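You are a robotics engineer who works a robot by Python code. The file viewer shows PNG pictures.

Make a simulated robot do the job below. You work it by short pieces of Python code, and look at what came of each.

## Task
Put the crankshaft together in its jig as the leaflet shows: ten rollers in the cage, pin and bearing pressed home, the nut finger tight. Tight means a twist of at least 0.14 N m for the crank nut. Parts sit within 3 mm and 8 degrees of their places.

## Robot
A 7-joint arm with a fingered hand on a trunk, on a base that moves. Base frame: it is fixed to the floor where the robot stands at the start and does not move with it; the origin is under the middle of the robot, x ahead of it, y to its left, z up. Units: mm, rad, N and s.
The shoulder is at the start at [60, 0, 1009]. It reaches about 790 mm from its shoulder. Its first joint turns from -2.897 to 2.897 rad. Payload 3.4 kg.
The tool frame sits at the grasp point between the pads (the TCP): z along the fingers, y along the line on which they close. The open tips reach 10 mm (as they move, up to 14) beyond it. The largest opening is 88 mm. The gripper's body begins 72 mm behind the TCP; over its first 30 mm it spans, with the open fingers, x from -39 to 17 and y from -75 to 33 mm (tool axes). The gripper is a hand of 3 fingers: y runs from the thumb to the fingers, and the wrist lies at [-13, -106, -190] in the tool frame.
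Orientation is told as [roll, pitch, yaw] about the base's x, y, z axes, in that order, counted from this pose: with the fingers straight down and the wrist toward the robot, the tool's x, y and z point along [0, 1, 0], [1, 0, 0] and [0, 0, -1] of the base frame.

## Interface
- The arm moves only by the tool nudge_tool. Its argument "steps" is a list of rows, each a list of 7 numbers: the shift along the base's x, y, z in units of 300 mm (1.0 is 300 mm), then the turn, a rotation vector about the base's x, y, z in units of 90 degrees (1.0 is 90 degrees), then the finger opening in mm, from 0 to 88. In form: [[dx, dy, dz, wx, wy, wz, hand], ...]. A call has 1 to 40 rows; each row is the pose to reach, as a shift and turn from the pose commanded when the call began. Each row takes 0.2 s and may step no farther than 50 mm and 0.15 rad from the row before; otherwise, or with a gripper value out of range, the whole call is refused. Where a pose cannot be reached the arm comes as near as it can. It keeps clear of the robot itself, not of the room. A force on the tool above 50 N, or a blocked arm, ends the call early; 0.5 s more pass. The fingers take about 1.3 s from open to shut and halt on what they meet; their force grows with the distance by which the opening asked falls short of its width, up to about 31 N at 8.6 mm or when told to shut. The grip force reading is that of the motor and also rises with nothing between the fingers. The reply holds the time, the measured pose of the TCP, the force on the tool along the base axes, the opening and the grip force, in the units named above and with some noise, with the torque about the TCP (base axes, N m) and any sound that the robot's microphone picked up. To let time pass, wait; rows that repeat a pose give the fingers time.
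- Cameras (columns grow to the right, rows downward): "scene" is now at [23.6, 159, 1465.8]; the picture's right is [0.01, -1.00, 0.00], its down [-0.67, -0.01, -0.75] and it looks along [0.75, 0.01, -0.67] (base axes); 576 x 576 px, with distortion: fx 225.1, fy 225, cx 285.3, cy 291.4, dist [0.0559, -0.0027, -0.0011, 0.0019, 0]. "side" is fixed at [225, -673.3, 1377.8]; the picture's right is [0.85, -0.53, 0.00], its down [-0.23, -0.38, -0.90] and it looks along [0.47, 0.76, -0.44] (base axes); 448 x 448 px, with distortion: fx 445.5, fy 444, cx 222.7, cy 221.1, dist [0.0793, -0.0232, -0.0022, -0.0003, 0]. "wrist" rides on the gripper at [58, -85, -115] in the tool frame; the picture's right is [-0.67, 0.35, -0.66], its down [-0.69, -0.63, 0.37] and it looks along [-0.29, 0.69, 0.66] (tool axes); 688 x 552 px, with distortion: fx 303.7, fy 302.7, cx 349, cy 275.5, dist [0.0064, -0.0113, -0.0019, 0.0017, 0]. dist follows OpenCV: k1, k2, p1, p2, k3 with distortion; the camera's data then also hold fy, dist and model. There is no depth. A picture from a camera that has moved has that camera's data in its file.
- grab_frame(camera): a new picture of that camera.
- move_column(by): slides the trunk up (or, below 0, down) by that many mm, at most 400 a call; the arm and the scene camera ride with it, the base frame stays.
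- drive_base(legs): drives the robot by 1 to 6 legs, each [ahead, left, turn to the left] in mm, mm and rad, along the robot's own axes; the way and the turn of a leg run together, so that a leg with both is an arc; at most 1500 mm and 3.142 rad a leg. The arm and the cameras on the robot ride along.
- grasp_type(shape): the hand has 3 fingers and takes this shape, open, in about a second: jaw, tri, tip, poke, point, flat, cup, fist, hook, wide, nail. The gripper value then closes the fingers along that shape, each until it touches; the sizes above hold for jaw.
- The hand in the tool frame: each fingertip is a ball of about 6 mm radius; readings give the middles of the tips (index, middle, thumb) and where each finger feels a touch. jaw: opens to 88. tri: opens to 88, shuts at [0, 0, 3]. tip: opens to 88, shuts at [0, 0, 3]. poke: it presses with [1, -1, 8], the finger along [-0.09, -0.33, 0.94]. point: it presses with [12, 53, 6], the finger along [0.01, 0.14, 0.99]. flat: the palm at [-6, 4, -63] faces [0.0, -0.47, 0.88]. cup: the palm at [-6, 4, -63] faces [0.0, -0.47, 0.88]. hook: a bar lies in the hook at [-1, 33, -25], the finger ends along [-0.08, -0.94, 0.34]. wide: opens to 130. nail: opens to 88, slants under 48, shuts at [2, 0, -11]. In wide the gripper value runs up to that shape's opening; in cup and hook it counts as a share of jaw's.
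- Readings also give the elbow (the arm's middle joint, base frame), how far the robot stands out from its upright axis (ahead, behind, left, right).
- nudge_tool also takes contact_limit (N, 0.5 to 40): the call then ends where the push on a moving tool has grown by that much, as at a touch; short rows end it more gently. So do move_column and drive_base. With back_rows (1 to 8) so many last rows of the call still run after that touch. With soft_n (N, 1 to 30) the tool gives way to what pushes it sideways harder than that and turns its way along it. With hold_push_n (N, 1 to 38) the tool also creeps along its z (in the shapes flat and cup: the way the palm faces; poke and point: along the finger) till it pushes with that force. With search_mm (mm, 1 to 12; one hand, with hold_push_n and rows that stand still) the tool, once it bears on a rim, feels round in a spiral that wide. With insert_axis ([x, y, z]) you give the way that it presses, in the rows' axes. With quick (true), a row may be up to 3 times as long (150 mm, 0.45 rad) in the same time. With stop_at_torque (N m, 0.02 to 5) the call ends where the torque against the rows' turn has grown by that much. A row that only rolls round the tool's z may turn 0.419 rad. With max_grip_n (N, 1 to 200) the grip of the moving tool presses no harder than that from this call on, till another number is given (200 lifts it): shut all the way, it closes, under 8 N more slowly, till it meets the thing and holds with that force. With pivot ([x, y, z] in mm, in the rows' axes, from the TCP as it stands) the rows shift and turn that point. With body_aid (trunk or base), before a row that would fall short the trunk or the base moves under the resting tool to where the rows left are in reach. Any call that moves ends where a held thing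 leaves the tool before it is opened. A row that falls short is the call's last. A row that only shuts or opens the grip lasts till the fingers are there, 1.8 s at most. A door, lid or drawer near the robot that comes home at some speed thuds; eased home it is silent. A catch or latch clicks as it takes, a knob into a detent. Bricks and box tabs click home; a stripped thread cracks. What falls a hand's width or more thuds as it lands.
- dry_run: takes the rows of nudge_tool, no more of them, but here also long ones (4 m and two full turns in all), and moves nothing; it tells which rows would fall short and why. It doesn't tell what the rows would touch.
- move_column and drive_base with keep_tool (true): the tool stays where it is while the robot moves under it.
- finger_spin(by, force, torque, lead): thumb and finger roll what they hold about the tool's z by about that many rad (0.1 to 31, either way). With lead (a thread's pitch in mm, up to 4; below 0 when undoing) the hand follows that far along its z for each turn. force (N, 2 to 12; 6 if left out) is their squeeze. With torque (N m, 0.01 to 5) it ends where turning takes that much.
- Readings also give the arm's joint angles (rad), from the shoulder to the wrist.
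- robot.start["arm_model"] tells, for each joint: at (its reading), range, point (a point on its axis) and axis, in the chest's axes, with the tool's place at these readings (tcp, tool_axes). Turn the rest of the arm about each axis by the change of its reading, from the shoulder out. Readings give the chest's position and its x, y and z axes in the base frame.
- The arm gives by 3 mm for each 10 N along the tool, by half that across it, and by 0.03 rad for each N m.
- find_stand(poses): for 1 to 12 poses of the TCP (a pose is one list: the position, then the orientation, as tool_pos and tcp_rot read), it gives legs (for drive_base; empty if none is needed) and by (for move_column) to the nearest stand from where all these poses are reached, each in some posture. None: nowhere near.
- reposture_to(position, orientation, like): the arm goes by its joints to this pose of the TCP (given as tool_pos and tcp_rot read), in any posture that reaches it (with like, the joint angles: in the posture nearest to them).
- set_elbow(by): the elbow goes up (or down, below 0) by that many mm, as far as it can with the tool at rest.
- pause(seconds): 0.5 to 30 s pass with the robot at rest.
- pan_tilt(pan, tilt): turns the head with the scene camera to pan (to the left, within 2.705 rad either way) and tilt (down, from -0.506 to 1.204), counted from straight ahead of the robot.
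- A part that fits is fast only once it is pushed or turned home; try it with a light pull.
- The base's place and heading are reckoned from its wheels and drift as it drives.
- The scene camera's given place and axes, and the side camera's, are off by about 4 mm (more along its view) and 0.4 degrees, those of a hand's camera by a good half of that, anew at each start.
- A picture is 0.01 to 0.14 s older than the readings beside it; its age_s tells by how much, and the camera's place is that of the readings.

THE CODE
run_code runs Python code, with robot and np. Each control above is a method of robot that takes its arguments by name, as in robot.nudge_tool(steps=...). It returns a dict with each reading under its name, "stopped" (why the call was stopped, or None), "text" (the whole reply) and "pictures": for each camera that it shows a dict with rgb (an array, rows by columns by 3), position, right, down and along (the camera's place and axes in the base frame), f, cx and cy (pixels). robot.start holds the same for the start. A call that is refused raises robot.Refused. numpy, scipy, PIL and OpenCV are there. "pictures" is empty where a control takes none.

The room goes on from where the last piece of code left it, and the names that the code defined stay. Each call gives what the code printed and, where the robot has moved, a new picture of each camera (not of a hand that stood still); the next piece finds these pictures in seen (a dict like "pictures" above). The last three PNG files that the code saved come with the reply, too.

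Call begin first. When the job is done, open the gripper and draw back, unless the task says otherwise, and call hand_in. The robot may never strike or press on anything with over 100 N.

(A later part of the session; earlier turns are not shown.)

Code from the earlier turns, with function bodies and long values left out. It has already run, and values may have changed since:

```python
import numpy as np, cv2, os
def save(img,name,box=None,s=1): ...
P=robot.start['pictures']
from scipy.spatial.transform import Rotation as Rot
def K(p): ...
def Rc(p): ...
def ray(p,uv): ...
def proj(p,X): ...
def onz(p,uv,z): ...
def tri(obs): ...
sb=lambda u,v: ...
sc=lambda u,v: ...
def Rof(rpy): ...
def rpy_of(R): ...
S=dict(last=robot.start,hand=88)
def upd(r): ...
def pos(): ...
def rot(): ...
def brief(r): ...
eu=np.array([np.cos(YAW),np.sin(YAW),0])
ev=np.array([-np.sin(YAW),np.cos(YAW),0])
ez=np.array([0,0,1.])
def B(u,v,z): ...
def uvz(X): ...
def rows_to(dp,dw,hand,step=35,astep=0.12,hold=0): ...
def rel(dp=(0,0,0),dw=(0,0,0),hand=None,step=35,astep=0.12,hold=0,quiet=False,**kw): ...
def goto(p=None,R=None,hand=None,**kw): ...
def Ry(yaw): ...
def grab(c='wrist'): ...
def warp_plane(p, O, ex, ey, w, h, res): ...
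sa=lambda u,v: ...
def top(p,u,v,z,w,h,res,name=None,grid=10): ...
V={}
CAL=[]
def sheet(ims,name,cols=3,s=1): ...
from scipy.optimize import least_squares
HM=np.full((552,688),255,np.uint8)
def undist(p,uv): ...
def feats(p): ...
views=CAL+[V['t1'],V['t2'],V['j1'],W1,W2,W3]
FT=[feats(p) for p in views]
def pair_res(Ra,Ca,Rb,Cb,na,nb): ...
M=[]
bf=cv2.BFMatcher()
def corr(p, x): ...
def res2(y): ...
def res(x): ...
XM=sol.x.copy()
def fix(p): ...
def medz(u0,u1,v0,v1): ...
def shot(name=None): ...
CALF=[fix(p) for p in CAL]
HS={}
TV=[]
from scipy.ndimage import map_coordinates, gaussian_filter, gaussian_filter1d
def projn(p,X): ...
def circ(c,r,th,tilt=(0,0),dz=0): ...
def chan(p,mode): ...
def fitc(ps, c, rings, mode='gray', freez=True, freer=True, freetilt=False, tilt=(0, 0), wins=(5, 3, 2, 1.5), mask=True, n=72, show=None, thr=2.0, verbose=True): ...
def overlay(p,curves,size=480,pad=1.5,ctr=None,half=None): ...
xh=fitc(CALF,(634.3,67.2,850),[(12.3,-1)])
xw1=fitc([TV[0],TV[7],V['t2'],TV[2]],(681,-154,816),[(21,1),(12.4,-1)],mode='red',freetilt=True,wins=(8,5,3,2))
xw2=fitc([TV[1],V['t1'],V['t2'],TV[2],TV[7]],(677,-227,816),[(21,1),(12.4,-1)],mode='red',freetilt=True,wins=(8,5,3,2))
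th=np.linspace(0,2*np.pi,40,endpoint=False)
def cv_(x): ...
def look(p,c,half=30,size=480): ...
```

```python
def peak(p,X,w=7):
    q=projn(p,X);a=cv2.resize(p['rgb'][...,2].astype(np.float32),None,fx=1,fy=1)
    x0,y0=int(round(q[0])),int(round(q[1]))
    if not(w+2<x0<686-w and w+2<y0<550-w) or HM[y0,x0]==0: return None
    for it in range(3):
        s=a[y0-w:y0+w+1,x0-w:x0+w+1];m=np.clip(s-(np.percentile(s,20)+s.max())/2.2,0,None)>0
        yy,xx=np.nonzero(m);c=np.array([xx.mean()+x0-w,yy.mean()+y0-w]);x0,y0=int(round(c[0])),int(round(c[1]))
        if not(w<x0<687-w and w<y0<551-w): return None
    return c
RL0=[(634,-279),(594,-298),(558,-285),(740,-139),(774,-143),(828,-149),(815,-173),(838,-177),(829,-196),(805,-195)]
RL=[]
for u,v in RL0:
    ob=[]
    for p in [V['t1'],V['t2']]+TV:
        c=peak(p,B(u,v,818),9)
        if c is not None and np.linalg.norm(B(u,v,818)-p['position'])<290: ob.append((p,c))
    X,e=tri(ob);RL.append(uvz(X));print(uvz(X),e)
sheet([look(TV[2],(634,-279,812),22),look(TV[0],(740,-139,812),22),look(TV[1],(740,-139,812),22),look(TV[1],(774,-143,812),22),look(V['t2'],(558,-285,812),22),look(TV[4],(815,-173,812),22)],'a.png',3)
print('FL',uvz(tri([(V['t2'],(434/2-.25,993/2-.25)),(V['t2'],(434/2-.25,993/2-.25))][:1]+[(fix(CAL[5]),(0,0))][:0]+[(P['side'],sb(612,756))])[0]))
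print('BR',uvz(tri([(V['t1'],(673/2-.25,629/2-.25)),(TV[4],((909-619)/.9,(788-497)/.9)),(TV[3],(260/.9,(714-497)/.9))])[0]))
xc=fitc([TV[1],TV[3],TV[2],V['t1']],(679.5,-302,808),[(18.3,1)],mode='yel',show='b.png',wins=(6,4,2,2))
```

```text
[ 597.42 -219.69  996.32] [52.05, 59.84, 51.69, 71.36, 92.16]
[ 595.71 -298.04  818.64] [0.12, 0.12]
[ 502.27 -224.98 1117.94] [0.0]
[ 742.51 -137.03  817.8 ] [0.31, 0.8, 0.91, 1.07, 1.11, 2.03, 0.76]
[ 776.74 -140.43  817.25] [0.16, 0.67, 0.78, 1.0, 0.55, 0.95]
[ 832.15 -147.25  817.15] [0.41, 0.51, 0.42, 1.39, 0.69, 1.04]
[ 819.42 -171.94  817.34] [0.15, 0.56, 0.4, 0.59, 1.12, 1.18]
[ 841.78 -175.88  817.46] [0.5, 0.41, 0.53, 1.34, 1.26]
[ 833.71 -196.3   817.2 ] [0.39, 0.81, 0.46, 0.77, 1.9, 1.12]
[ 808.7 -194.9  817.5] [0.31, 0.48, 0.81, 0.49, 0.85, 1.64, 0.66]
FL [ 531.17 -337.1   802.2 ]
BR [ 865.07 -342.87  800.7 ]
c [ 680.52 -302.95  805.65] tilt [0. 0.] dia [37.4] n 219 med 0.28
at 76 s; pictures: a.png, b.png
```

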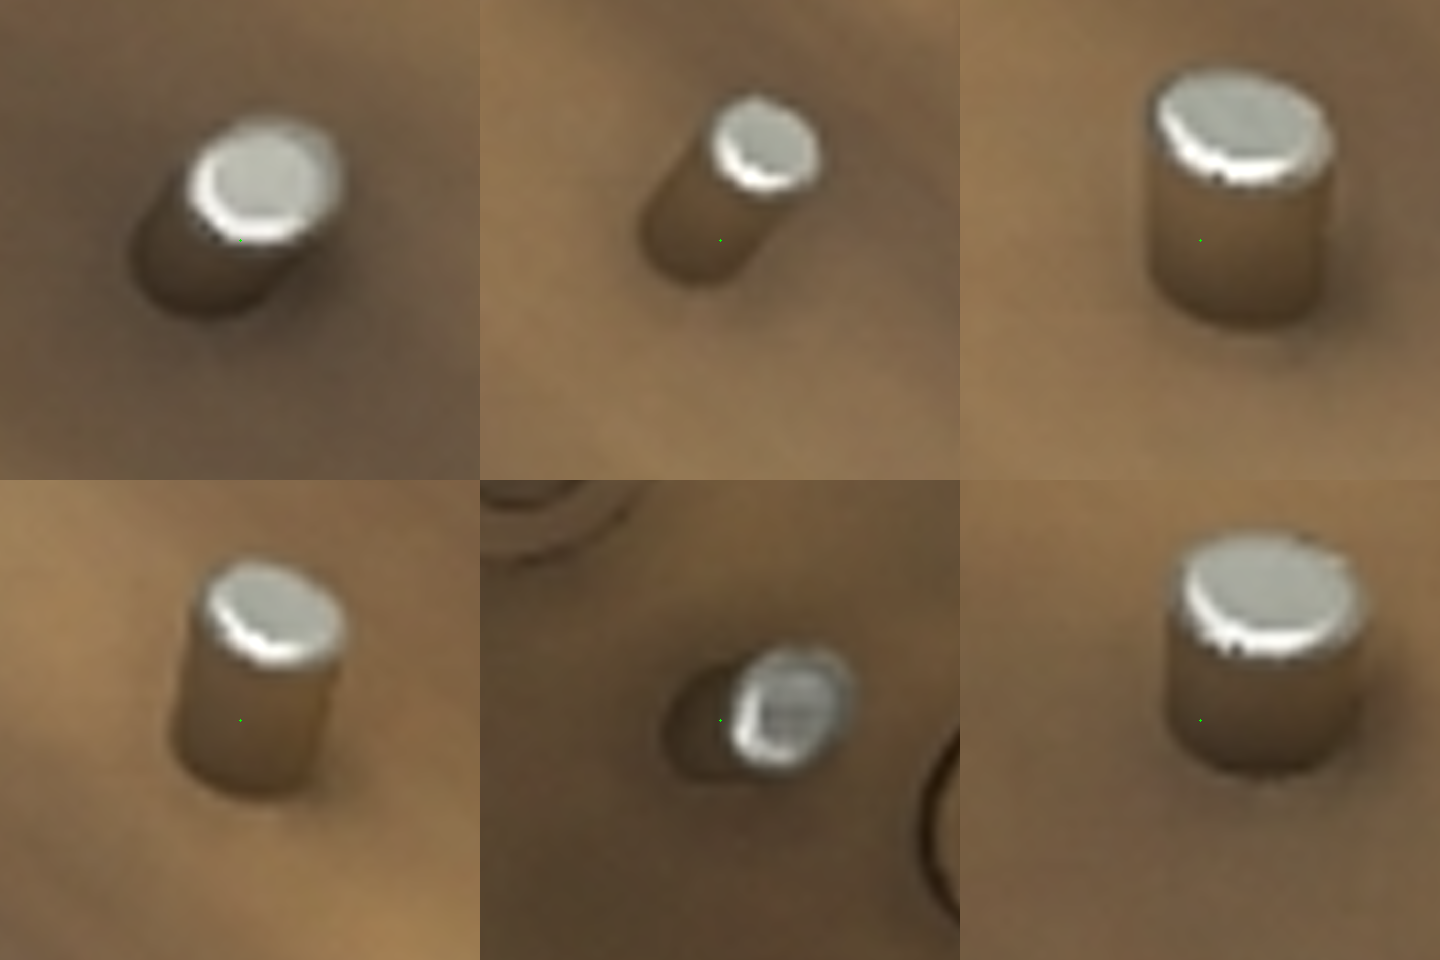

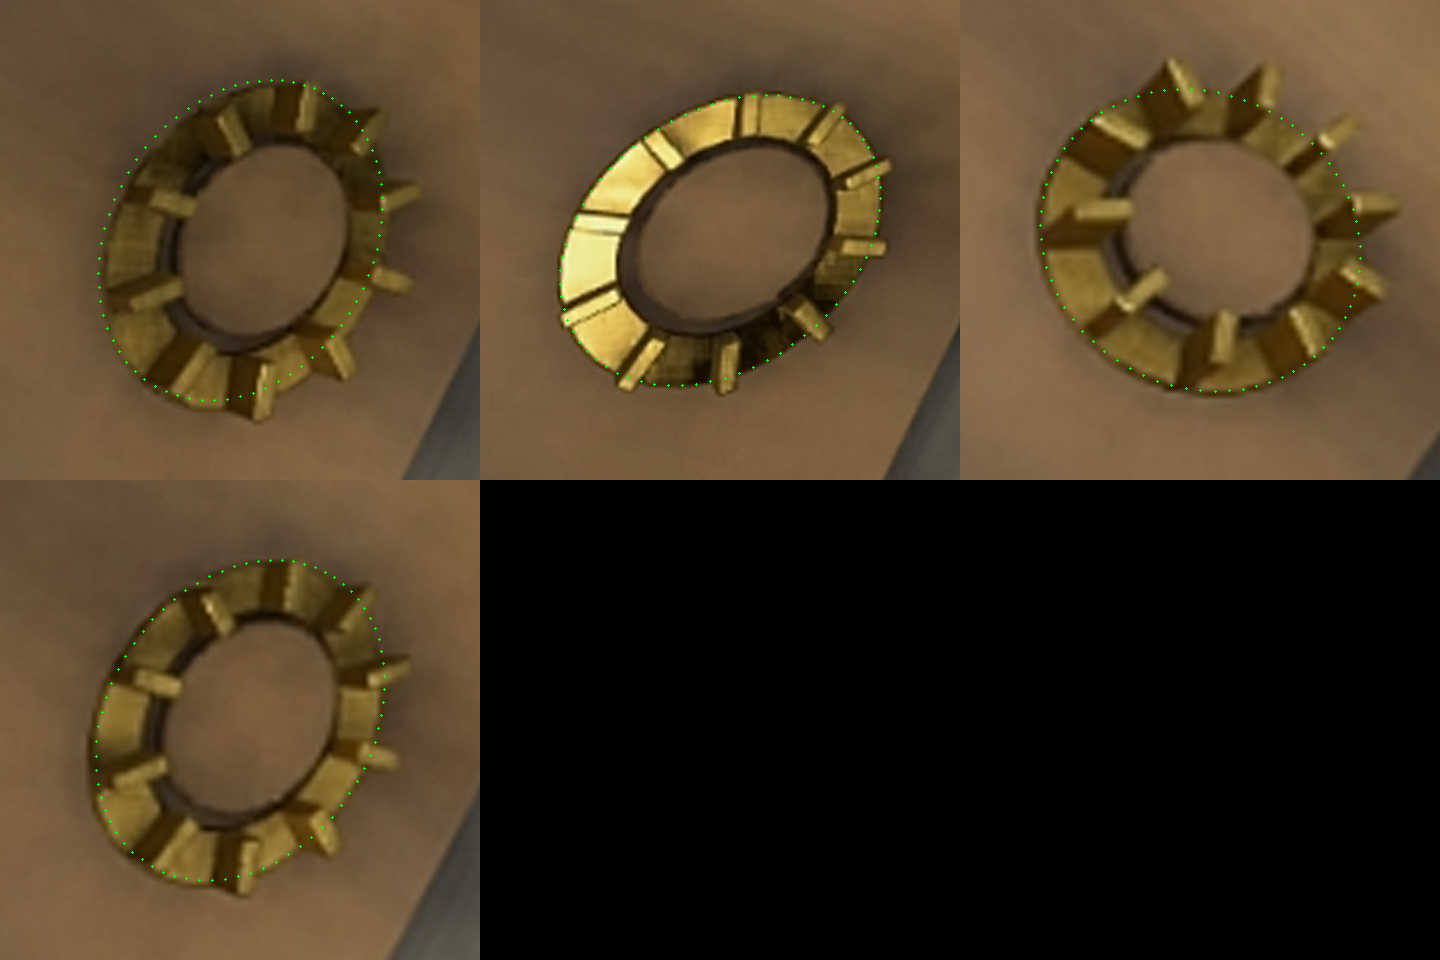

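```python
Rs=[];Cs=[]
for p in CAL:
    tp,tR=p['tool'];Rs.append(Rc(p)@tR);Cs.append(tR.T@(p['position']-tp))
RCT=Rot.from_matrix(Rs).mean().as_matrix();CCT=np.mean(Cs,0);print(RCT.round(4).tolist(),CCT,np.std(Cs,0))
RCTf=Rot.from_rotvec(XM[:3]).as_matrix()@RCT;CCTf=CCT+RCT.T@XM[3:]
def toolpose(p):
    R=Rc(p).T@RCTf; return p['position']-R@CCTf,R
def ball(p,X,r=6):
    d=X-p['position'];d/=np.linalg.norm(d);a=np.cross(d,ez);a/=np.linalg.norm(a);b=np.cross(d,a)
    return X+r*(np.cos(th)[:,None]*a+np.sin(th)[:,None]*b)
def tipsw(p):
    tp,tR=toolpose(p);return [tp+tR@np.array(t) for t in p['tips']]
ims=[]
for k in [('jaw',50),('tri',25),('tip',25),('tip',8),('nail',25),('nail',8)]:
    p=HS[k];ims.append(overlay(p,[ball(p,X) for X in tipsw(p)],half=60 if k[1]<30 else 85,ctr=projn(p,np.mean(tipsw(p)[::2],0))))
sheet(ims,'a.png',3)
goto(B(640,-190,900),Ry(0))
upd(robot.grasp_type(shape='tip'));rel(hand=14)
goto(B(640,-190,825),Ry(0))
r=rel((0,0,-20),step=2,contact_limit=1.5);print(r['text'])
r=upd(robot.pause(seconds=0.6));print(r['text']);g=shot('touch')
r=rel((0,0,15))
```

```text
[[-0.6696, 0.3484, -0.656], [-0.6855, -0.6299, 0.3652], [-0.286, 0.6942, 0.6606]] [  58.63  -85.21 -113.92] [0.87 0.91 0.54]
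t=78.2 pos [664.8, -43.8, 900.5] rot [0.004, 0.001, 0.226] F [-0.1, 0.1, -0.5] T [0.02, 0.0, 0.01] gap 85.3 grip 0.0 stop: None
t=81.2 pos [664.9, -43.7, 900.3] rot [0.004, 0.001, 0.224] F [1.2, 0.2, 0.2] T [0.02, 0.02, -0.02] gap 11.6 grip 0.0 stop: None
t=82.3 pos [666.3, -44.7, 825.1] rot [-0.004, 0.0, 0.224] F [-0.3, -0.7, 0.5] T [0.02, 0.01, -0.03] gap 12.6 grip 0.0 stop: None
t=84.2 pos [666.5, -43.7, 816.6] rot [-0.004, -0.002, 0.221] F [-0.4, -1.2, 0.7] T [0.02, -0.02, -0.02] gap 12.8 grip 0.0 stop: stopped in row 7: the force on the tool changed by as much as was asked; the commanded pose now lies on the row's line, as far along as the tool got
clock: 84.2
tool_pos: [666.5, -43.7, 816.6]
tcp_rot: [-0.004, -0.002, 0.221]
ft_force: [-0.4, -1.2, 0.7]
ft_torque: [0.02, -0.02, -0.02]
finger_gap: 12.8
grip_force: 0.0
shape: tip
fingertips: [[0.1, 12.7, 2.5], [-8.3, -3.3, -39.1], [0.8, -14.0, 3.6]]
touch: [[1.6, 14.1, 10.1], -, -]
joint angles: [0.017, 0.398, -0.56, 2.197, 1.62, 0.482, -1.943]
elbow: [385.9, 27.4, 1240.4]
joints allow a turn about the tool's z of: [6.283, -3.316]
trunk travel left (down, up): [-482.0, 108.0]
robot x, y, heading: [201.5, 2.9, 0.232]
stands out: [479.0, 266.0, 273.0, 268.0]
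chest position: [199.8, 8.0, 1008.4]
chest axes: [[0.9739, 0.2268, 0.0004], [-0.2268, 0.9739, -0.0003], [-0.0004, 0.0002, 1.0]]
head pan, tilt: [0.009, 0.73]
stopped in row 7: the force on the tool changed by as much as was asked; the commanded pose now lies on the row's line, as far along as the tool got
clock: 84.8
tool_pos: [666.4, -43.7, 816.6]
tcp_rot: [-0.004, -0.002, 0.221]
ft_force: [1.1, -0.4, 0.7]
mean force: [0.04, -0.34, 0.88]
ft_torque: [-0.03, -0.02, 0.0]
finger_gap: 12.8
grip_force: 0.0
shape: tip
fingertips: [[0.1, 12.7, 2.5], [-8.3, -3.3, -39.1], [0.8, -14.0, 3.6]]
touch: [[2.2, 13.5, 9.6], -, -]
joint angles: [0.017, 0.398, -0.56, 2.197, 1.62, 0.482, -1.943]
elbow: [385.9, 27.4, 1240.4]
trunk travel left (down, up): [-482.0, 108.0]
robot x, y, heading: [201.5, 2.9, 0.232]
stands out: [479.0, 266.0, 273.0, 268.0]
chest position: [199.8, 8.0, 1008.5]
chest axes: [[0.9739, 0.2268, 0.0004], [-0.2268, 0.9739, -0.0003], [-0.0004, 0.0002, 1.0]]
head pan, tilt: [0.009, 0.73]
t=85.6 pos [667.9, -45.3, 831.6] rot [-0.004, -0.002, 0.224] F [0.0, -0.5, 0.3] T [0.01, -0.01, -0.01] gap 12.8 grip 0.1 stop: None
at 86 s; pictures: scene, wrist, side, a.png
```

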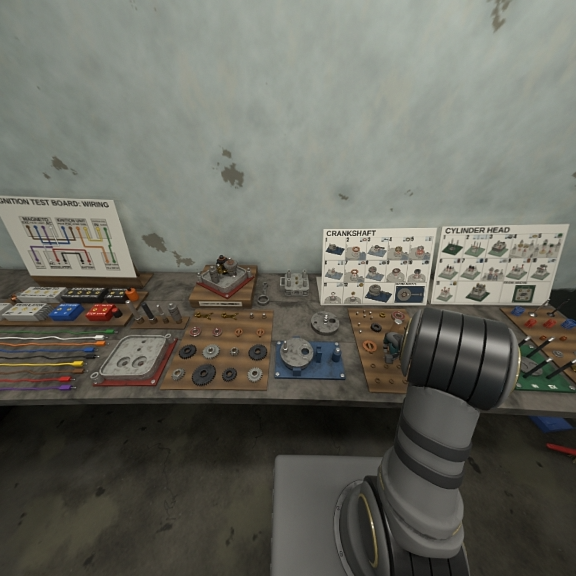

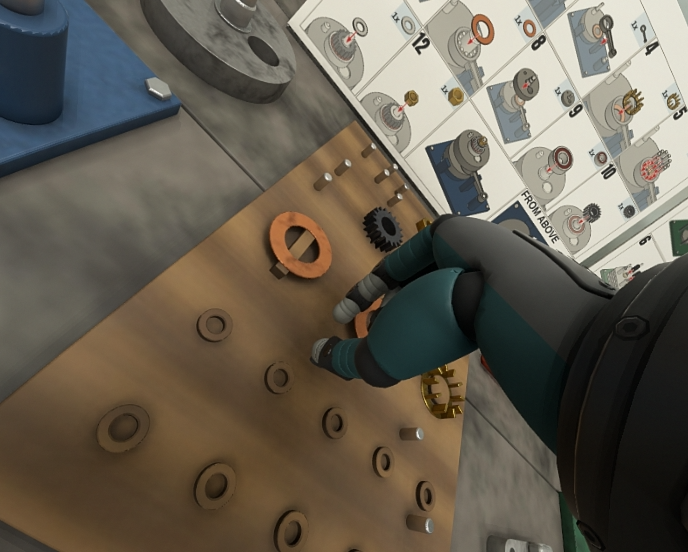

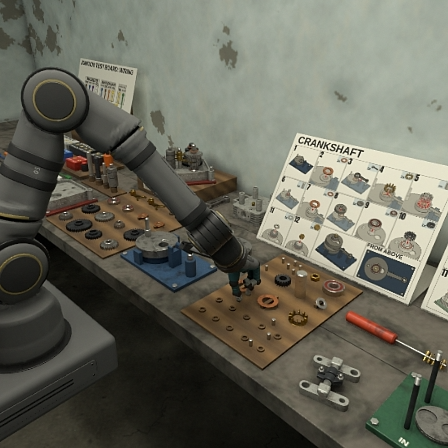

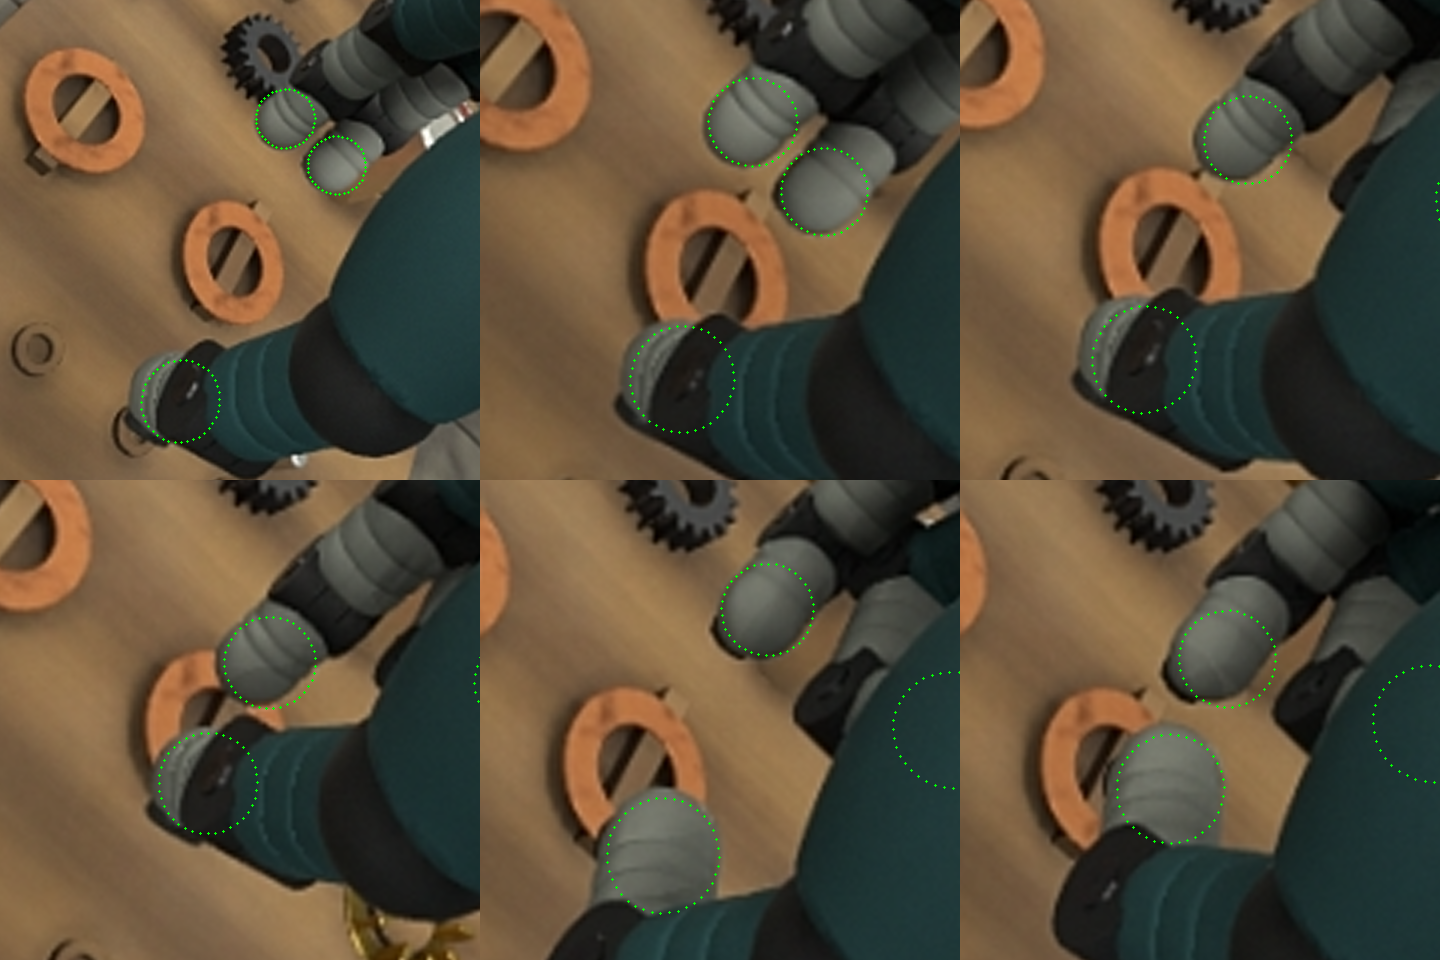

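```python
def from_tool(p):
    q=dict(p);tp,tR=p['tool'];R=RCTf@tR.T;q['right'],q['down'],q['along']=R;q['position']=tp+tR@CCTf;return q
for p in CALF:
    tp,tR=toolpose(p)
    a=fitc([p],xh[:3],[(xh[5],-1)],freez=False,verbose=False);b=fitc([from_tool(p)],xh[:3],[(xh[5],-1)],freez=False,verbose=False)
    print('cam-tool',uvz(tp-p['tool'][0]),Rot.from_matrix(tR@p['tool'][1].T).as_rotvec()*1000,'hole cam',a[:2]-xh[:2],'hole tool',b[:2]-xh[:2],p['age_s'])
print()
for p in TV+[V['touch']]+list(HS.values())[:3]:
    tp,tR=toolpose(p);print('cam-tool',uvz(tp-p['tool'][0]),Rot.from_matrix(tR@p['tool'][1].T).as_rotvec()*1000)
```

```text
cam-tool [ 0.63 -0.4   0.75] [-0.19  1.46 -0.01] hole cam [ 0.23 -0.17] hole tool [-0.6   0.23] 0.021
cam-tool [-0.5 -0.9  0.2] [-1.14  2.01 -1.45] hole cam [-0.03  0.13] hole tool [0.51 1.02] 0.038
cam-tool [-0.68 -0.65  0.28] [ 0.97 -1.87 -2.62] hole cam [0.29 0.35] hole tool [0.68 0.79] 0.021
cam-tool [ 0.92 -0.37 -0.31] [ 2.02 -0.66  1.13] hole cam [-0.01 -0.04] hole tool [-1.    0.35] 0.038
cam-tool [ 0.54  0.45 -1.15] [0.19 1.88 1.78] hole cam [-1.07  0.28] hole tool [-0.72  0.  ] 0.021
cam-tool [-0.19 -1.09 -0.01] [ 0.62 -2.88  1.75] hole cam [-0.21 -0.15] hole tool [-0.22  0.9 ] 0.048
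cam-tool [-0.84  1.81 -0.53] [-0.02 -0.6  -3.59] hole cam [-0.46  0.86] hole tool [ 0.37 -0.89] 0.024
cam-tool [ 0.54 -0.62  0.17] [-2.06  0.63  0.41] hole cam [0.63 0.11] hole tool [0.17 0.92] 0.038
cam-tool [1.37 1.92 0.33] [0.34 2.03 1.48] hole cam [0.6  0.25] hole tool [-0.73 -1.84] 0.021
cam-tool [ 0.21 -0.08  0.27] [-0.69  0.83  1.11] hole cam [-0.3  -0.16] hole tool [-0.41 -0.12] 0.021

cam-tool [0.72 0.16 0.47] [ 0.58 -0.77  1.7 ]
cam-tool [-0.08 -0.37 -0.62] [0.89 2.55 2.64]
cam-tool [ 0.16  1.85 -0.29] [ 1.52  0.65 -2.69]
cam-tool [-0.97  1.27  0.27] [-2.61  1.22  2.42]
cam-tool [-0.35  0.54 -0.24] [ 0.75  1.87 -1.24]
cam-tool [-1.11  1.23  0.73] [2.07 0.85 1.57]
cam-tool [-1.2   0.04 -0.78] [ 0.13 -0.4   0.36]
cam-tool [-1.22 -1.3   0.4 ] [ 2.21 -0.79  0.53]
cam-tool [ 1.46 -0.55 -0.96] [ 0.84 -0.95  3.24]
cam-tool [-0.97  1.67 -1.18] [ 1.1  -1.35 -1.03]
cam-tool [-0.97  1.67 -1.18] [ 1.1  -1.35 -1.03]
cam-tool [-0.97  1.67 -1.18] [ 2.07 -1.16 -0.06]
at 86 s; pictures: none, as the robot has not moved
```

```python
goto(B(640,-170,930),Ry(0),hand=70)
upd(robot.grasp_type(shape='jaw'));S['hand']=88
CAL2=[]
def Rt(yaw,tu=0,tv=0): return Rot.from_rotvec(tu*eu+tv*ev).as_matrix()@Ry(yaw)
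for (u,v,z,yaw,tu,tv) in [(660,-60,960,0,0,0.4),(680,-20,950,0.3,-0.35,0.25),(700,-30,970,0.2,0,-0.3),(640,-30,960,0,0.35,0.0),(700,-60,950,0.6,0.3,0.3),(700,-120,950,0.2,0,0)]:
    r=goto(B(u,v,z),Rt(yaw,tu,tv),hold=1);upd(robot.pause(seconds=0.7));CAL2.append(grab())
sheet([c['rgb'] for c in CAL2],'a.png',3,0.6)
views=views+CAL2;n0=len(FT);FT+= [feats(p) for p in CAL2]
for i in range(len(views)):
    for j in range(max(i+1,n0),len(views)):
        m=[a for a,b in bf.knnMatch(FT[i][1],FT[j][1],k=2) if a.distance<0.72*b.distance]
        if len(m)<8: continue
        na=FT[i][0][[a.queryIdx for a in m]];nb=FT[j][0][[a.trainIdx for a in m]]
        e,X,la,lb=pair_res(Rc(views[i]),views[i]['position'],Rc(views[j]),views[j]['position'],na,nb)
        ok=(abs(e)<6)&(la>50)&(lb>50)&(X[:,2]>790)&(la<700)
        if ok.sum()>=8: M.append((i,j,na[ok],nb[ok]))
rng=np.random.default_rng(0)
Ms=[]
for i,j,na,nb in M:
    k=rng.permutation(len(na))[:60];Ms.append((i,j,na[k],nb[k]))
def res(x):
    cs=[corr(p,x) for p in views]
    return np.concatenate([pair_res(*cs[i],*cs[j],na,nb)[0] for i,j,na,nb in Ms])
sol=least_squares(res,XM,loss='huber',f_scale=0.4,x_scale=[.003]*3+[1]*3)
print(sol.x[:3]*1000,sol.x[3:],np.median(abs(sol.fun)),RCT.T@sol.x[3:])
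```

```text
t=86.8 pos [660.2, -24.8, 930.1] rot [-0.006, -0.002, 0.222] F [1.0, -0.2, -0.2] T [0.03, -0.02, 0.04] gap 72.1 grip 0.0 stop: None
t=89.2 pos [658.8, 87.9, 959.7] rot [0.002, 0.401, 0.22] F [0.1, 0.0, 0.2] T [0.03, 0.0, 0.01] gap 82.1 grip 0.1 stop: None
t=91.3 pos [666.9, 134.7, 949.9] rot [-0.266, 0.34, 0.475] F [-0.5, 0.1, 0.1] T [0.03, -0.02, 0.02] gap 82.1 grip 0.1 stop: None
t=93.7 pos [688.9, 125.4, 969.7] rot [-0.067, -0.294, 0.442] F [0.1, -0.5, 0.5] T [-0.01, -0.01, -0.03] gap 82.1 grip 0.1 stop: None
t=95.9 pos [630.2, 114.3, 959.2] rot [0.348, 0.0, 0.22] F [0.1, -0.1, -0.3] T [-0.01, -0.02, -0.01] gap 82.1 grip 0.0 stop: None
t=98.4 pos [694.9, 96.7, 949.2] rot [0.42, 0.075, 0.841] F [0.0, 0.7, -0.3] T [-0.01, -0.01, -0.03] gap 82.1 grip 0.1 stop: None
t=100.5 pos [709.8, 37.9, 951.3] rot [0.003, 0.003, 0.418] F [-0.7, 0.7, 0.1] T [0.03, 0.02, -0.02] gap 82.1 grip 0.1 stop: None
[ 2.62  2.58 -4.22] [ 0.5   0.05 -2.52] 0.2843552144568662 [ 0.36 -1.61 -1.97]
at 101 s; pictures: scene, wrist, side, a.png
```

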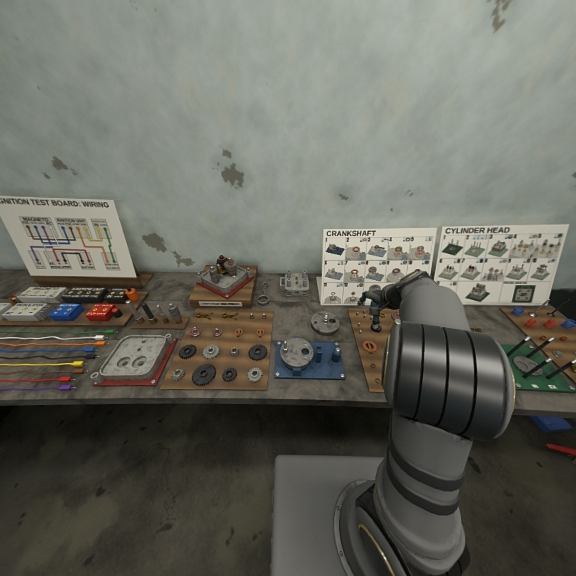

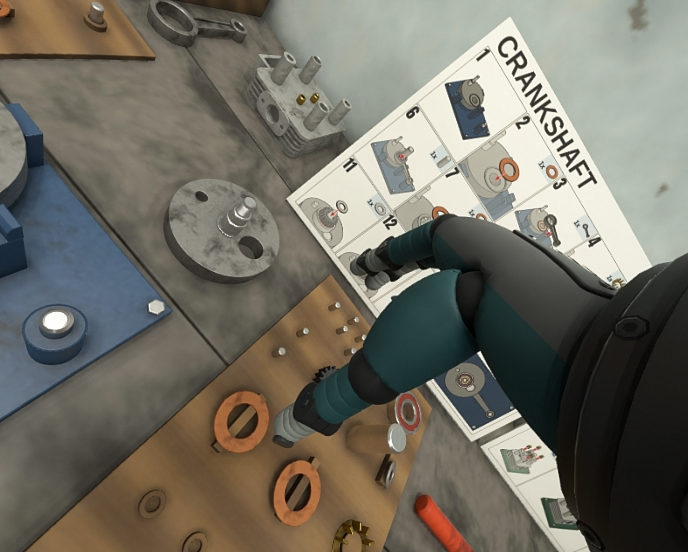

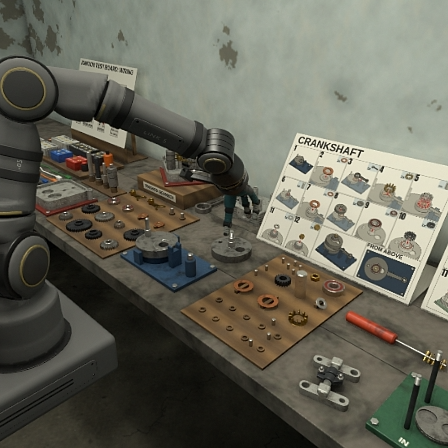

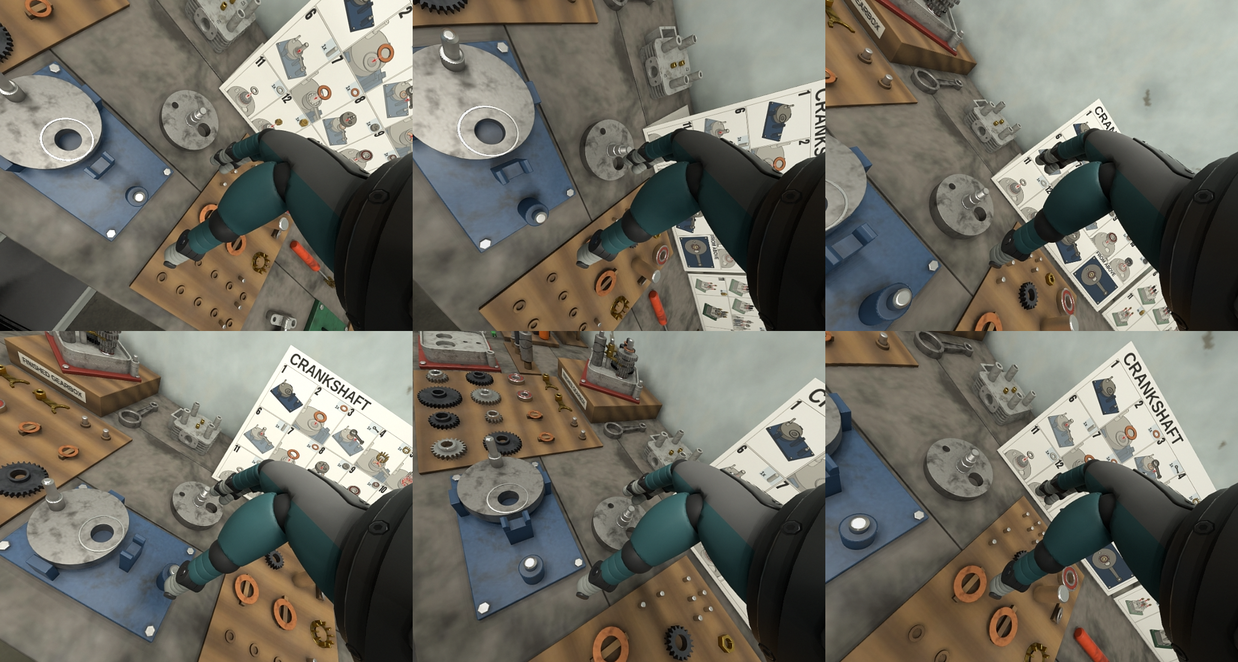

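```python
XMold=XM.copy()
def unfix(p,x):
    q=dict(p);R=Rot.from_rotvec(x[:3]).as_matrix().T@Rc(p);q['right'],q['down'],q['along']=R;q['position']=p['position']-R.T@x[3:];return q
XM=sol.x.copy()
TV=[fix(unfix(p,XMold)) for p in TV];CALF=[fix(p) for p in CAL]
for k in list(V): V[k]=fix(unfix(V[k],XMold))
for k in list(HS): HS[k]=fix(unfix(HS[k],XMold))
CCT=np.array([58.3,-85.1,-114.5])
RCTf=Rot.from_rotvec(XM[:3]).as_matrix()@RCT;CCTf=CCT+RCT.T@XM[3:];print(CCTf)
ims=[]
for k in [('jaw',50),('tri',25),('tip',25),('tip',8),('nail',25),('nail',8)]:
    p=HS[k];ims.append(overlay(p,[ball(p,X) for X in tipsw(p)],half=60 if k[1]<30 else 85,ctr=projn(p,np.mean(tipsw(p)[::2],0))))
sheet(ims,'a.png',3)
xh=fitc(CALF,(634.3,67.2,851.5),[(12.3,-1)])
for p in CALF+[fix(p) for p in CAL2[:2]+CAL2[3:5]]: fitc([p],xh[:3],[(xh[5],-1)],freez=False)
xw1=fitc([TV[0],TV[7],V['t2'],TV[2]],(682,-154,815),[(22,1),(12.4,-1)],mode='red',wins=(8,5,3,2))
xw2=fitc([TV[1],V['t1'],V['t2'],TV[2],TV[7]],(677,-227,815),[(22,1),(12.4,-1)],mode='red',wins=(8,5,3,2))
print('touch',uvz(toolpose(V['touch'])[0]))
```

```text
[  58.66  -86.71 -116.47]
c [634.2   67.37 850.91] tilt [0. 0.] dia [24.86] n 699 med 0.37
c [634.37  67.21 850.91] tilt [0. 0.] dia [24.84] n 72 med 0.12
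c [634.14  67.44 850.91] tilt [0. 0.] dia [24.76] n 72 med 0.12
c [634.51  67.66 850.91] tilt [0. 0.] dia [24.92] n 72 med 0.12
c [634.23  67.24 850.91] tilt [0. 0.] dia [24.84] n 72 med 0.12
c [633.13  67.74 850.91] tilt [0. 0.] dia [24.69] n 72 med 0.12
c [633.98  67.26 850.91] tilt [0. 0.] dia [24.8] n 72 med 0.12
c [633.71  68.27 850.91] tilt [0. 0.] dia [24.78] n 72 med 0.12
c [634.86  67.46 850.91] tilt [0. 0.] dia [24.63] n 72 med 0.11
c [634.86  67.85 850.91] tilt [0. 0.] dia [24.76] n 72 med 0.12
c [633.74  67.4  850.91] tilt [0. 0.] dia [24.76] n 72 med 0.13
c [633.84  66.62 850.91] tilt [0. 0.] dia [24.99] n 72 med 0.12
c [634.56  66.97 850.91] tilt [0. 0.] dia [25.14] n 72 med 0.13
c [634.79  66.27 850.91] tilt [0. 0.] dia [24.79] n 72 med 0.12
c [634.98  66.45 850.91] tilt [0. 0.] dia [24.62] n 72 med 0.12
c [ 682.38 -153.95  815.4 ] tilt [0. 0.] dia [43.71 24.83] n 506 med 0.25
c [ 677.49 -227.53  815.51] tilt [0. 0.] dia [43.41 24.49] n 675 med 0.36
touch [ 641.39 -190.86  815.06]
at 101 s; pictures: a.png
```

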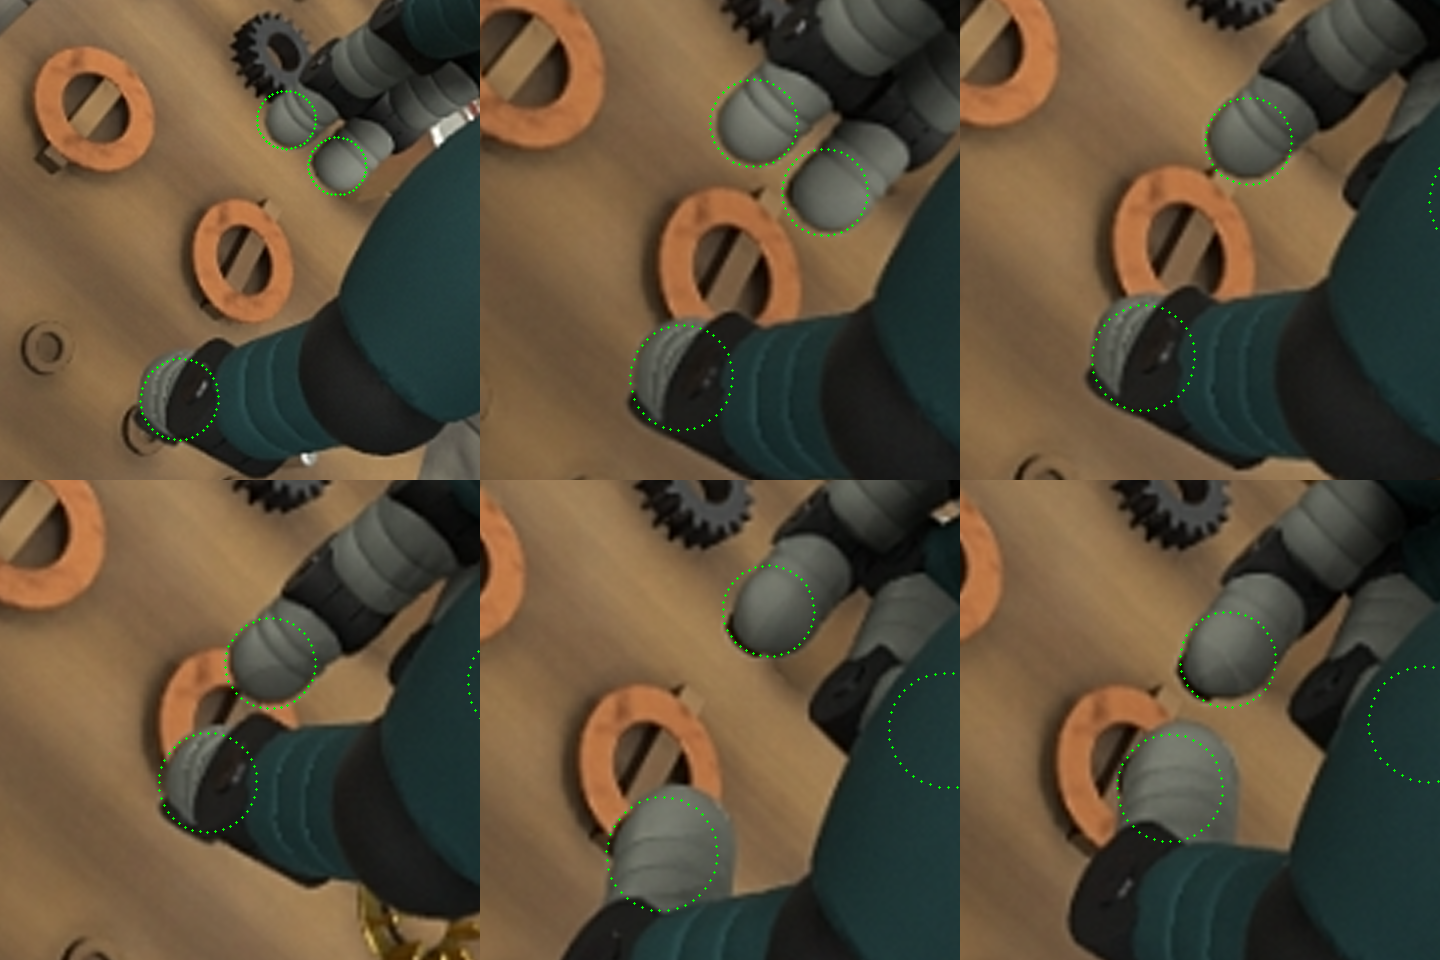

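```python
CCT=np.array([58.3,-84.8,-113.9]);CCTf=CCT+RCT.T@XM[3:]
def cur():
    g=shot();S['g']=g;return toolpose(g)
def servo(p,R,tol=0.3,atol=0.004,it=4,hand=None,verbose=True,**kw):
    p=np.array(p,float)
    for i in range(it+1):
        tp,tR=cur();dp=p-tp;dw=Rot.from_matrix(R@tR.T).as_rotvec()
        if i==it or (np.linalg.norm(dp)<tol and np.linalg.norm(dw)<atol and (hand is None or i>0)): break
        r=rel(dp,dw,hand=hand,hold=2,quiet=True,**kw)
        if r['stopped']: print('STOP',r['stopped']);tp,tR=cur();dp=p-tp;break
    if verbose: print('servo it',i,'at',uvz(tp),'err',uvz(dp),'aerr',dw*1000,'F',S['last']['ft_force'],'gap',S['last']['finger_gap'])
    return S['g']
def tipsb(g): return np.array([uvz(X) for X in tipsw(g)])
def st(r=None):
    r=r or S['last'];print('t',r['clock'],'gap',r['finger_gap'],'grip',r['grip_force'],'tips',r['fingertips'],'touch',r.get('touch'),'F',r.get('mean force',r['ft_force']),'T',r['ft_torque'],'stop',r['stopped'])
    for l in r['text'].split('\n'):
        if l.split(':')[0] not in r and l!=r['stopped']: print('  >',l)
        elif 'sound' in l.lower() or 'heard' in l.lower(): print('  >',l)
def zoom(g,name='a.png',box=(230,215,470,425),s=4): save(g['rgb'],name,box,s)
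upd(robot.grasp_type(shape='tri'))
goto(B(682.4,-154,880),Ry(1.0),hand=58)
g=servo(B(682.4,-154,835),Ry(1.0));print(tipsb(g));st()
x=fitc([g],(682.4,-154,815.4),[(21.8,1),(12.4,-1)],mode='red',freez=False,mask=False)
zoom(g)
```

```text
t=103.9 pos [702.1, -0.0, 880.1] rot [-0.005, 0.001, 1.229] F [0.1, -0.1, -0.1] T [0.0, -0.01, 0.04] gap 58.4 grip 0.1 stop: None
servo it 4 at [ 682.17 -152.58  835.35] err [ 0.23 -1.42 -0.35] aerr [ 2.48 -4.81 -1.29] F [1.1, -0.3, 0.1] gap 58.1
[[ 695.3  -119.45  831.24]
 [ 707.03 -126.36  832.28]
 [ 663.81 -181.81  832.29]]
t 106.8 gap 58.1 grip 0.0 tips [[6.8, 35.0, 4.0], [-6.8, 35.5, 2.9], [-0.3, -34.5, 3.2]] touch None F [0.01, 0.26, -0.15] T [0.0, 0.0, 0.0] stop None
c [ 681.25 -152.47  815.4 ] tilt [0. 0.] dia [43.71 24.61] n 132 med 0.12
at 107 s; pictures: scene, wrist, side, a.png
```

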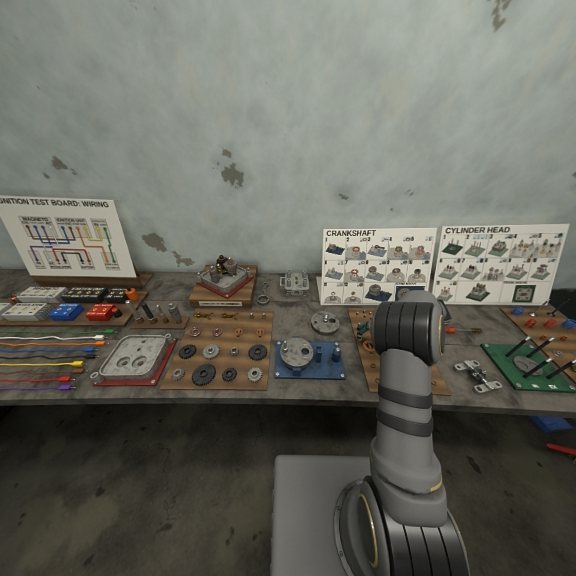

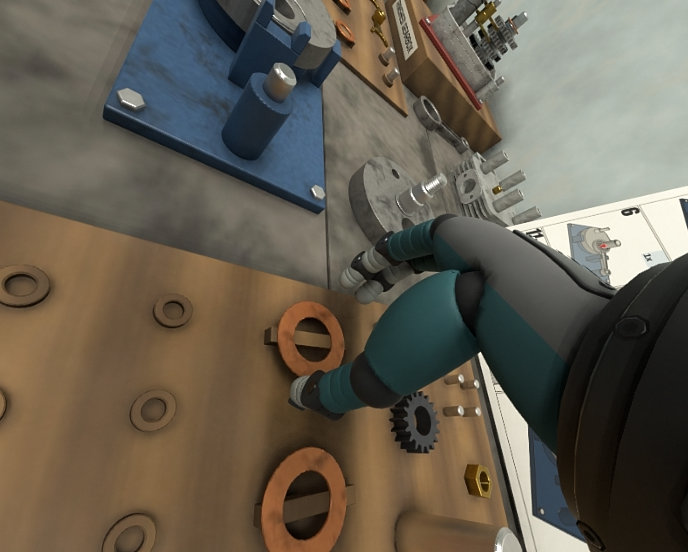

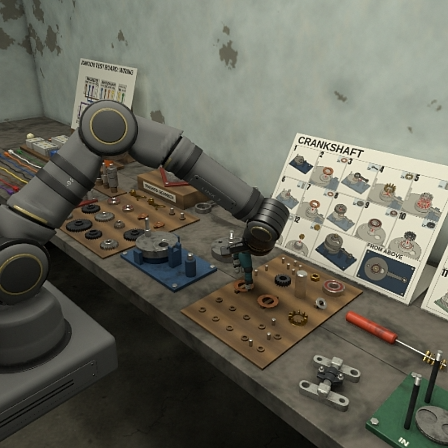

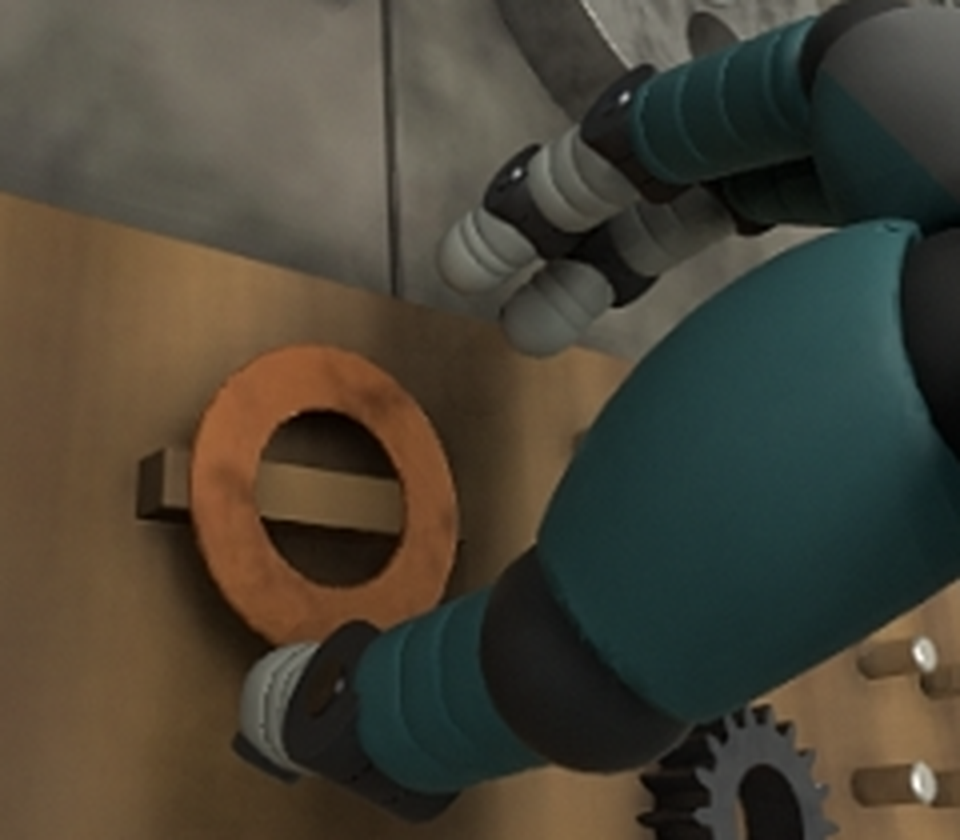

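```python
def trial(dps,**kw):
    tp0,tR0=cur();c=np.zeros(3);rp0=pos()
    for d in dps:
        r=rel(B(*d),hold=2,quiet=True,**kw);c+=d;tp,tR=cur()
        print('cmd',c,'cam',uvz(tp-tp0),'rot',uvz(Rot.from_matrix(tR@tR0.T).as_rotvec()*1000),'read',uvz(pos()-rp0),r['joint angles'],r['chest position'])
trial([(0,0,0),(0,0,0),(0,.5,0),(0,.5,0),(0,.5,0),(0,.5,0),(0,-.5,0),(0,-.5,0),(0,-.5,0),(0,-.5,0),(.5,0,0),(.5,0,0),(.5,0,0),(-1.5,0,0),(0,0,1),(0,0,1),(0,0,1),(0,0,-1),(0,0,-1),(0,0,-1)])
```

```text
cmd [0. 0. 0.] cam [ 0.03 -0.03  0.01] rot [-0.11 -0.2  -0.18] read [0.02 0.1  0.  ] [0.0, 0.726, -0.665, 1.663, 1.183, 1.232, -2.176] [200.1, 8.0, 1007.9]
cmd [0. 0. 0.] cam [ 0.02 -0.02  0.01] rot [-0.06 -0.15 -0.18] read [0.02 0.1  0.  ] [0.0, 0.726, -0.665, 1.663, 1.183, 1.232, -2.176] [200.1, 8.0, 1007.9]
cmd [0.  0.5 0. ] cam [ 0.03 -0.03  0.01] rot [-0.11 -0.17 -0.18] read [0.02 0.1  0.  ] [0.0, 0.726, -0.665, 1.663, 1.183, 1.232, -2.176] [200.1, 8.0, 1007.9]
cmd [0. 1. 0.] cam [ 0.09 -1.29  0.69] rot [-0.39 -1.07  0.92] read [-1.17  0.27 -0.6 ] [0.0, 0.724, -0.665, 1.665, 1.183, 1.232, -2.175] [200.1, 8.0, 1007.9]
cmd [0.  1.5 0. ] cam [ 1.55 -0.03  1.02] rot [-1.84  0.08  0.29] read [-0.05  3.4  -0.8 ] [-0.003, 0.723, -0.665, 1.669, 1.183, 1.229, -2.176] [200.1, 8.1, 1007.9]
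cmd [0. 2. 0.] cam [ 1.53 -0.11  1.13] rot [-1.68  0.09  0.29] read [-0.07  3.3  -0.7 ] [-0.003, 0.723, -0.665, 1.669, 1.183, 1.229, -2.176] [200.1, 8.1, 1007.9]
cmd [0.  1.5 0. ] cam [ 0.65 -1.52 -0.76] rot [-0.73  0.35  1.8 ] read [ 0.77  1.57 -2.3 ] [0.0, 0.724, -0.663, 1.667, 1.183, 1.23, -2.176] [200.1, 8.0, 1007.9]
cmd [0. 1. 0.] cam [ 0.68 -1.44 -0.76] rot [-0.84  0.29  1.74] read [ 0.77  1.57 -2.3 ] [-0.002, 0.724, -0.663, 1.669, 1.183, 1.23, -2.176] [200.1, 8.0, 1007.9]
cmd [0.  0.5 0. ] cam [ 0.41 -1.4   0.66] rot [-1.25 -1.17 -0.79] read [-0.84  0.81  0.4 ] [0.0, 0.723, -0.665, 1.665, 1.182, 1.232, -2.176] [200.1, 8.0, 1007.9]
cmd [0. 0. 0.] cam [ 0.71 -2.25  1.08] rot [ 0.72 -0.59  0.86] read [ 0.3  -0.48  0.1 ] [0.003, 0.724, -0.665, 1.663, 1.182, 1.234, -2.176] [200.1, 8.0, 1007.9]
cmd [0.5 0.  0. ] cam [ 0.74 -2.17  1.08] rot [ 0.52 -0.62  0.91] read [ 0.3  -0.48  0.1 ] [0.003, 0.724, -0.665, 1.663, 1.182, 1.232, -2.176] [200.1, 8.0, 1007.9]
cmd [1. 0. 0.] cam [ 0.74 -2.17  1.08] rot [ 0.59 -0.58  0.85] read [ 0.3  -0.48  0.1 ] [0.003, 0.724, -0.665, 1.663, 1.182, 1.232, -2.176] [200.1, 8.0, 1007.9]
cmd [1.5 0.  0. ] cam [ 2.64 -1.08  0.73] rot [-1.99 -0.05  0.68] read [ 0.95 -0.32  2.  ] [0.002, 0.728, -0.663, 1.658, 1.182, 1.234, -2.171] [200.1, 8.0, 1007.9]
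cmd [0. 0. 0.] cam [ 0.39 -0.73 -1.08] rot [-0.07  0.81  1.23] read [-0.72  0.88 -1.1 ] [0.002, 0.724, -0.663, 1.665, 1.182, 1.23, -2.176] [200.1, 8.0, 1007.9]
cmd [0. 0. 1.] cam [ 0.02 -1.08  0.82] rot [-1.15  1.46  0.16] read [ 0.2  -0.04  0.3 ] [0.003, 0.724, -0.663, 1.663, 1.182, 1.234, -2.175] [200.1, 8.0, 1007.9]
cmd [0. 0. 2.] cam [ 2.2  -1.84  2.17] rot [ 0.48 -0.53  1.49] read [0.78 1.16 2.1 ] [0.002, 0.719, -0.665, 1.663, 1.178, 1.234, -2.171] [200.1, 8.0, 1007.9]
cmd [0. 0. 3.] cam [ 0.93 -1.03  3.95] rot [-1.54  0.93 -0.01] read [-0.57  0.64  1.4 ] [0.0, 0.717, -0.665, 1.665, 1.176, 1.234, -2.169] [200.1, 8.0, 1007.9]
cmd [0. 0. 2.] cam [ 0.89 -0.81  3.66] rot [-1.6   0.77  0.07] read [-0.62  0.86  1.1 ] [0.0, 0.717, -0.665, 1.667, 1.178, 1.232, -2.171] [200.1, 8.0, 1007.9]
cmd [0. 0. 1.] cam [ 0.45 -2.2   1.42] rot [-0.82  0.47  0.75] read [0.58 0.28 0.5 ] [0.003, 0.723, -0.663, 1.665, 1.18, 1.232, -2.175] [200.1, 8.0, 1007.9]
cmd [0. 0. 0.] cam [ 0.41 -2.    1.12] rot [-1.07  0.35  0.77] read [0.55 0.59 0.2 ] [0.003, 0.721, -0.661, 1.665, 1.18, 1.23, -2.175] [200.1, 8.0, 1007.9]
at 121 s; pictures: scene, wrist, side
```

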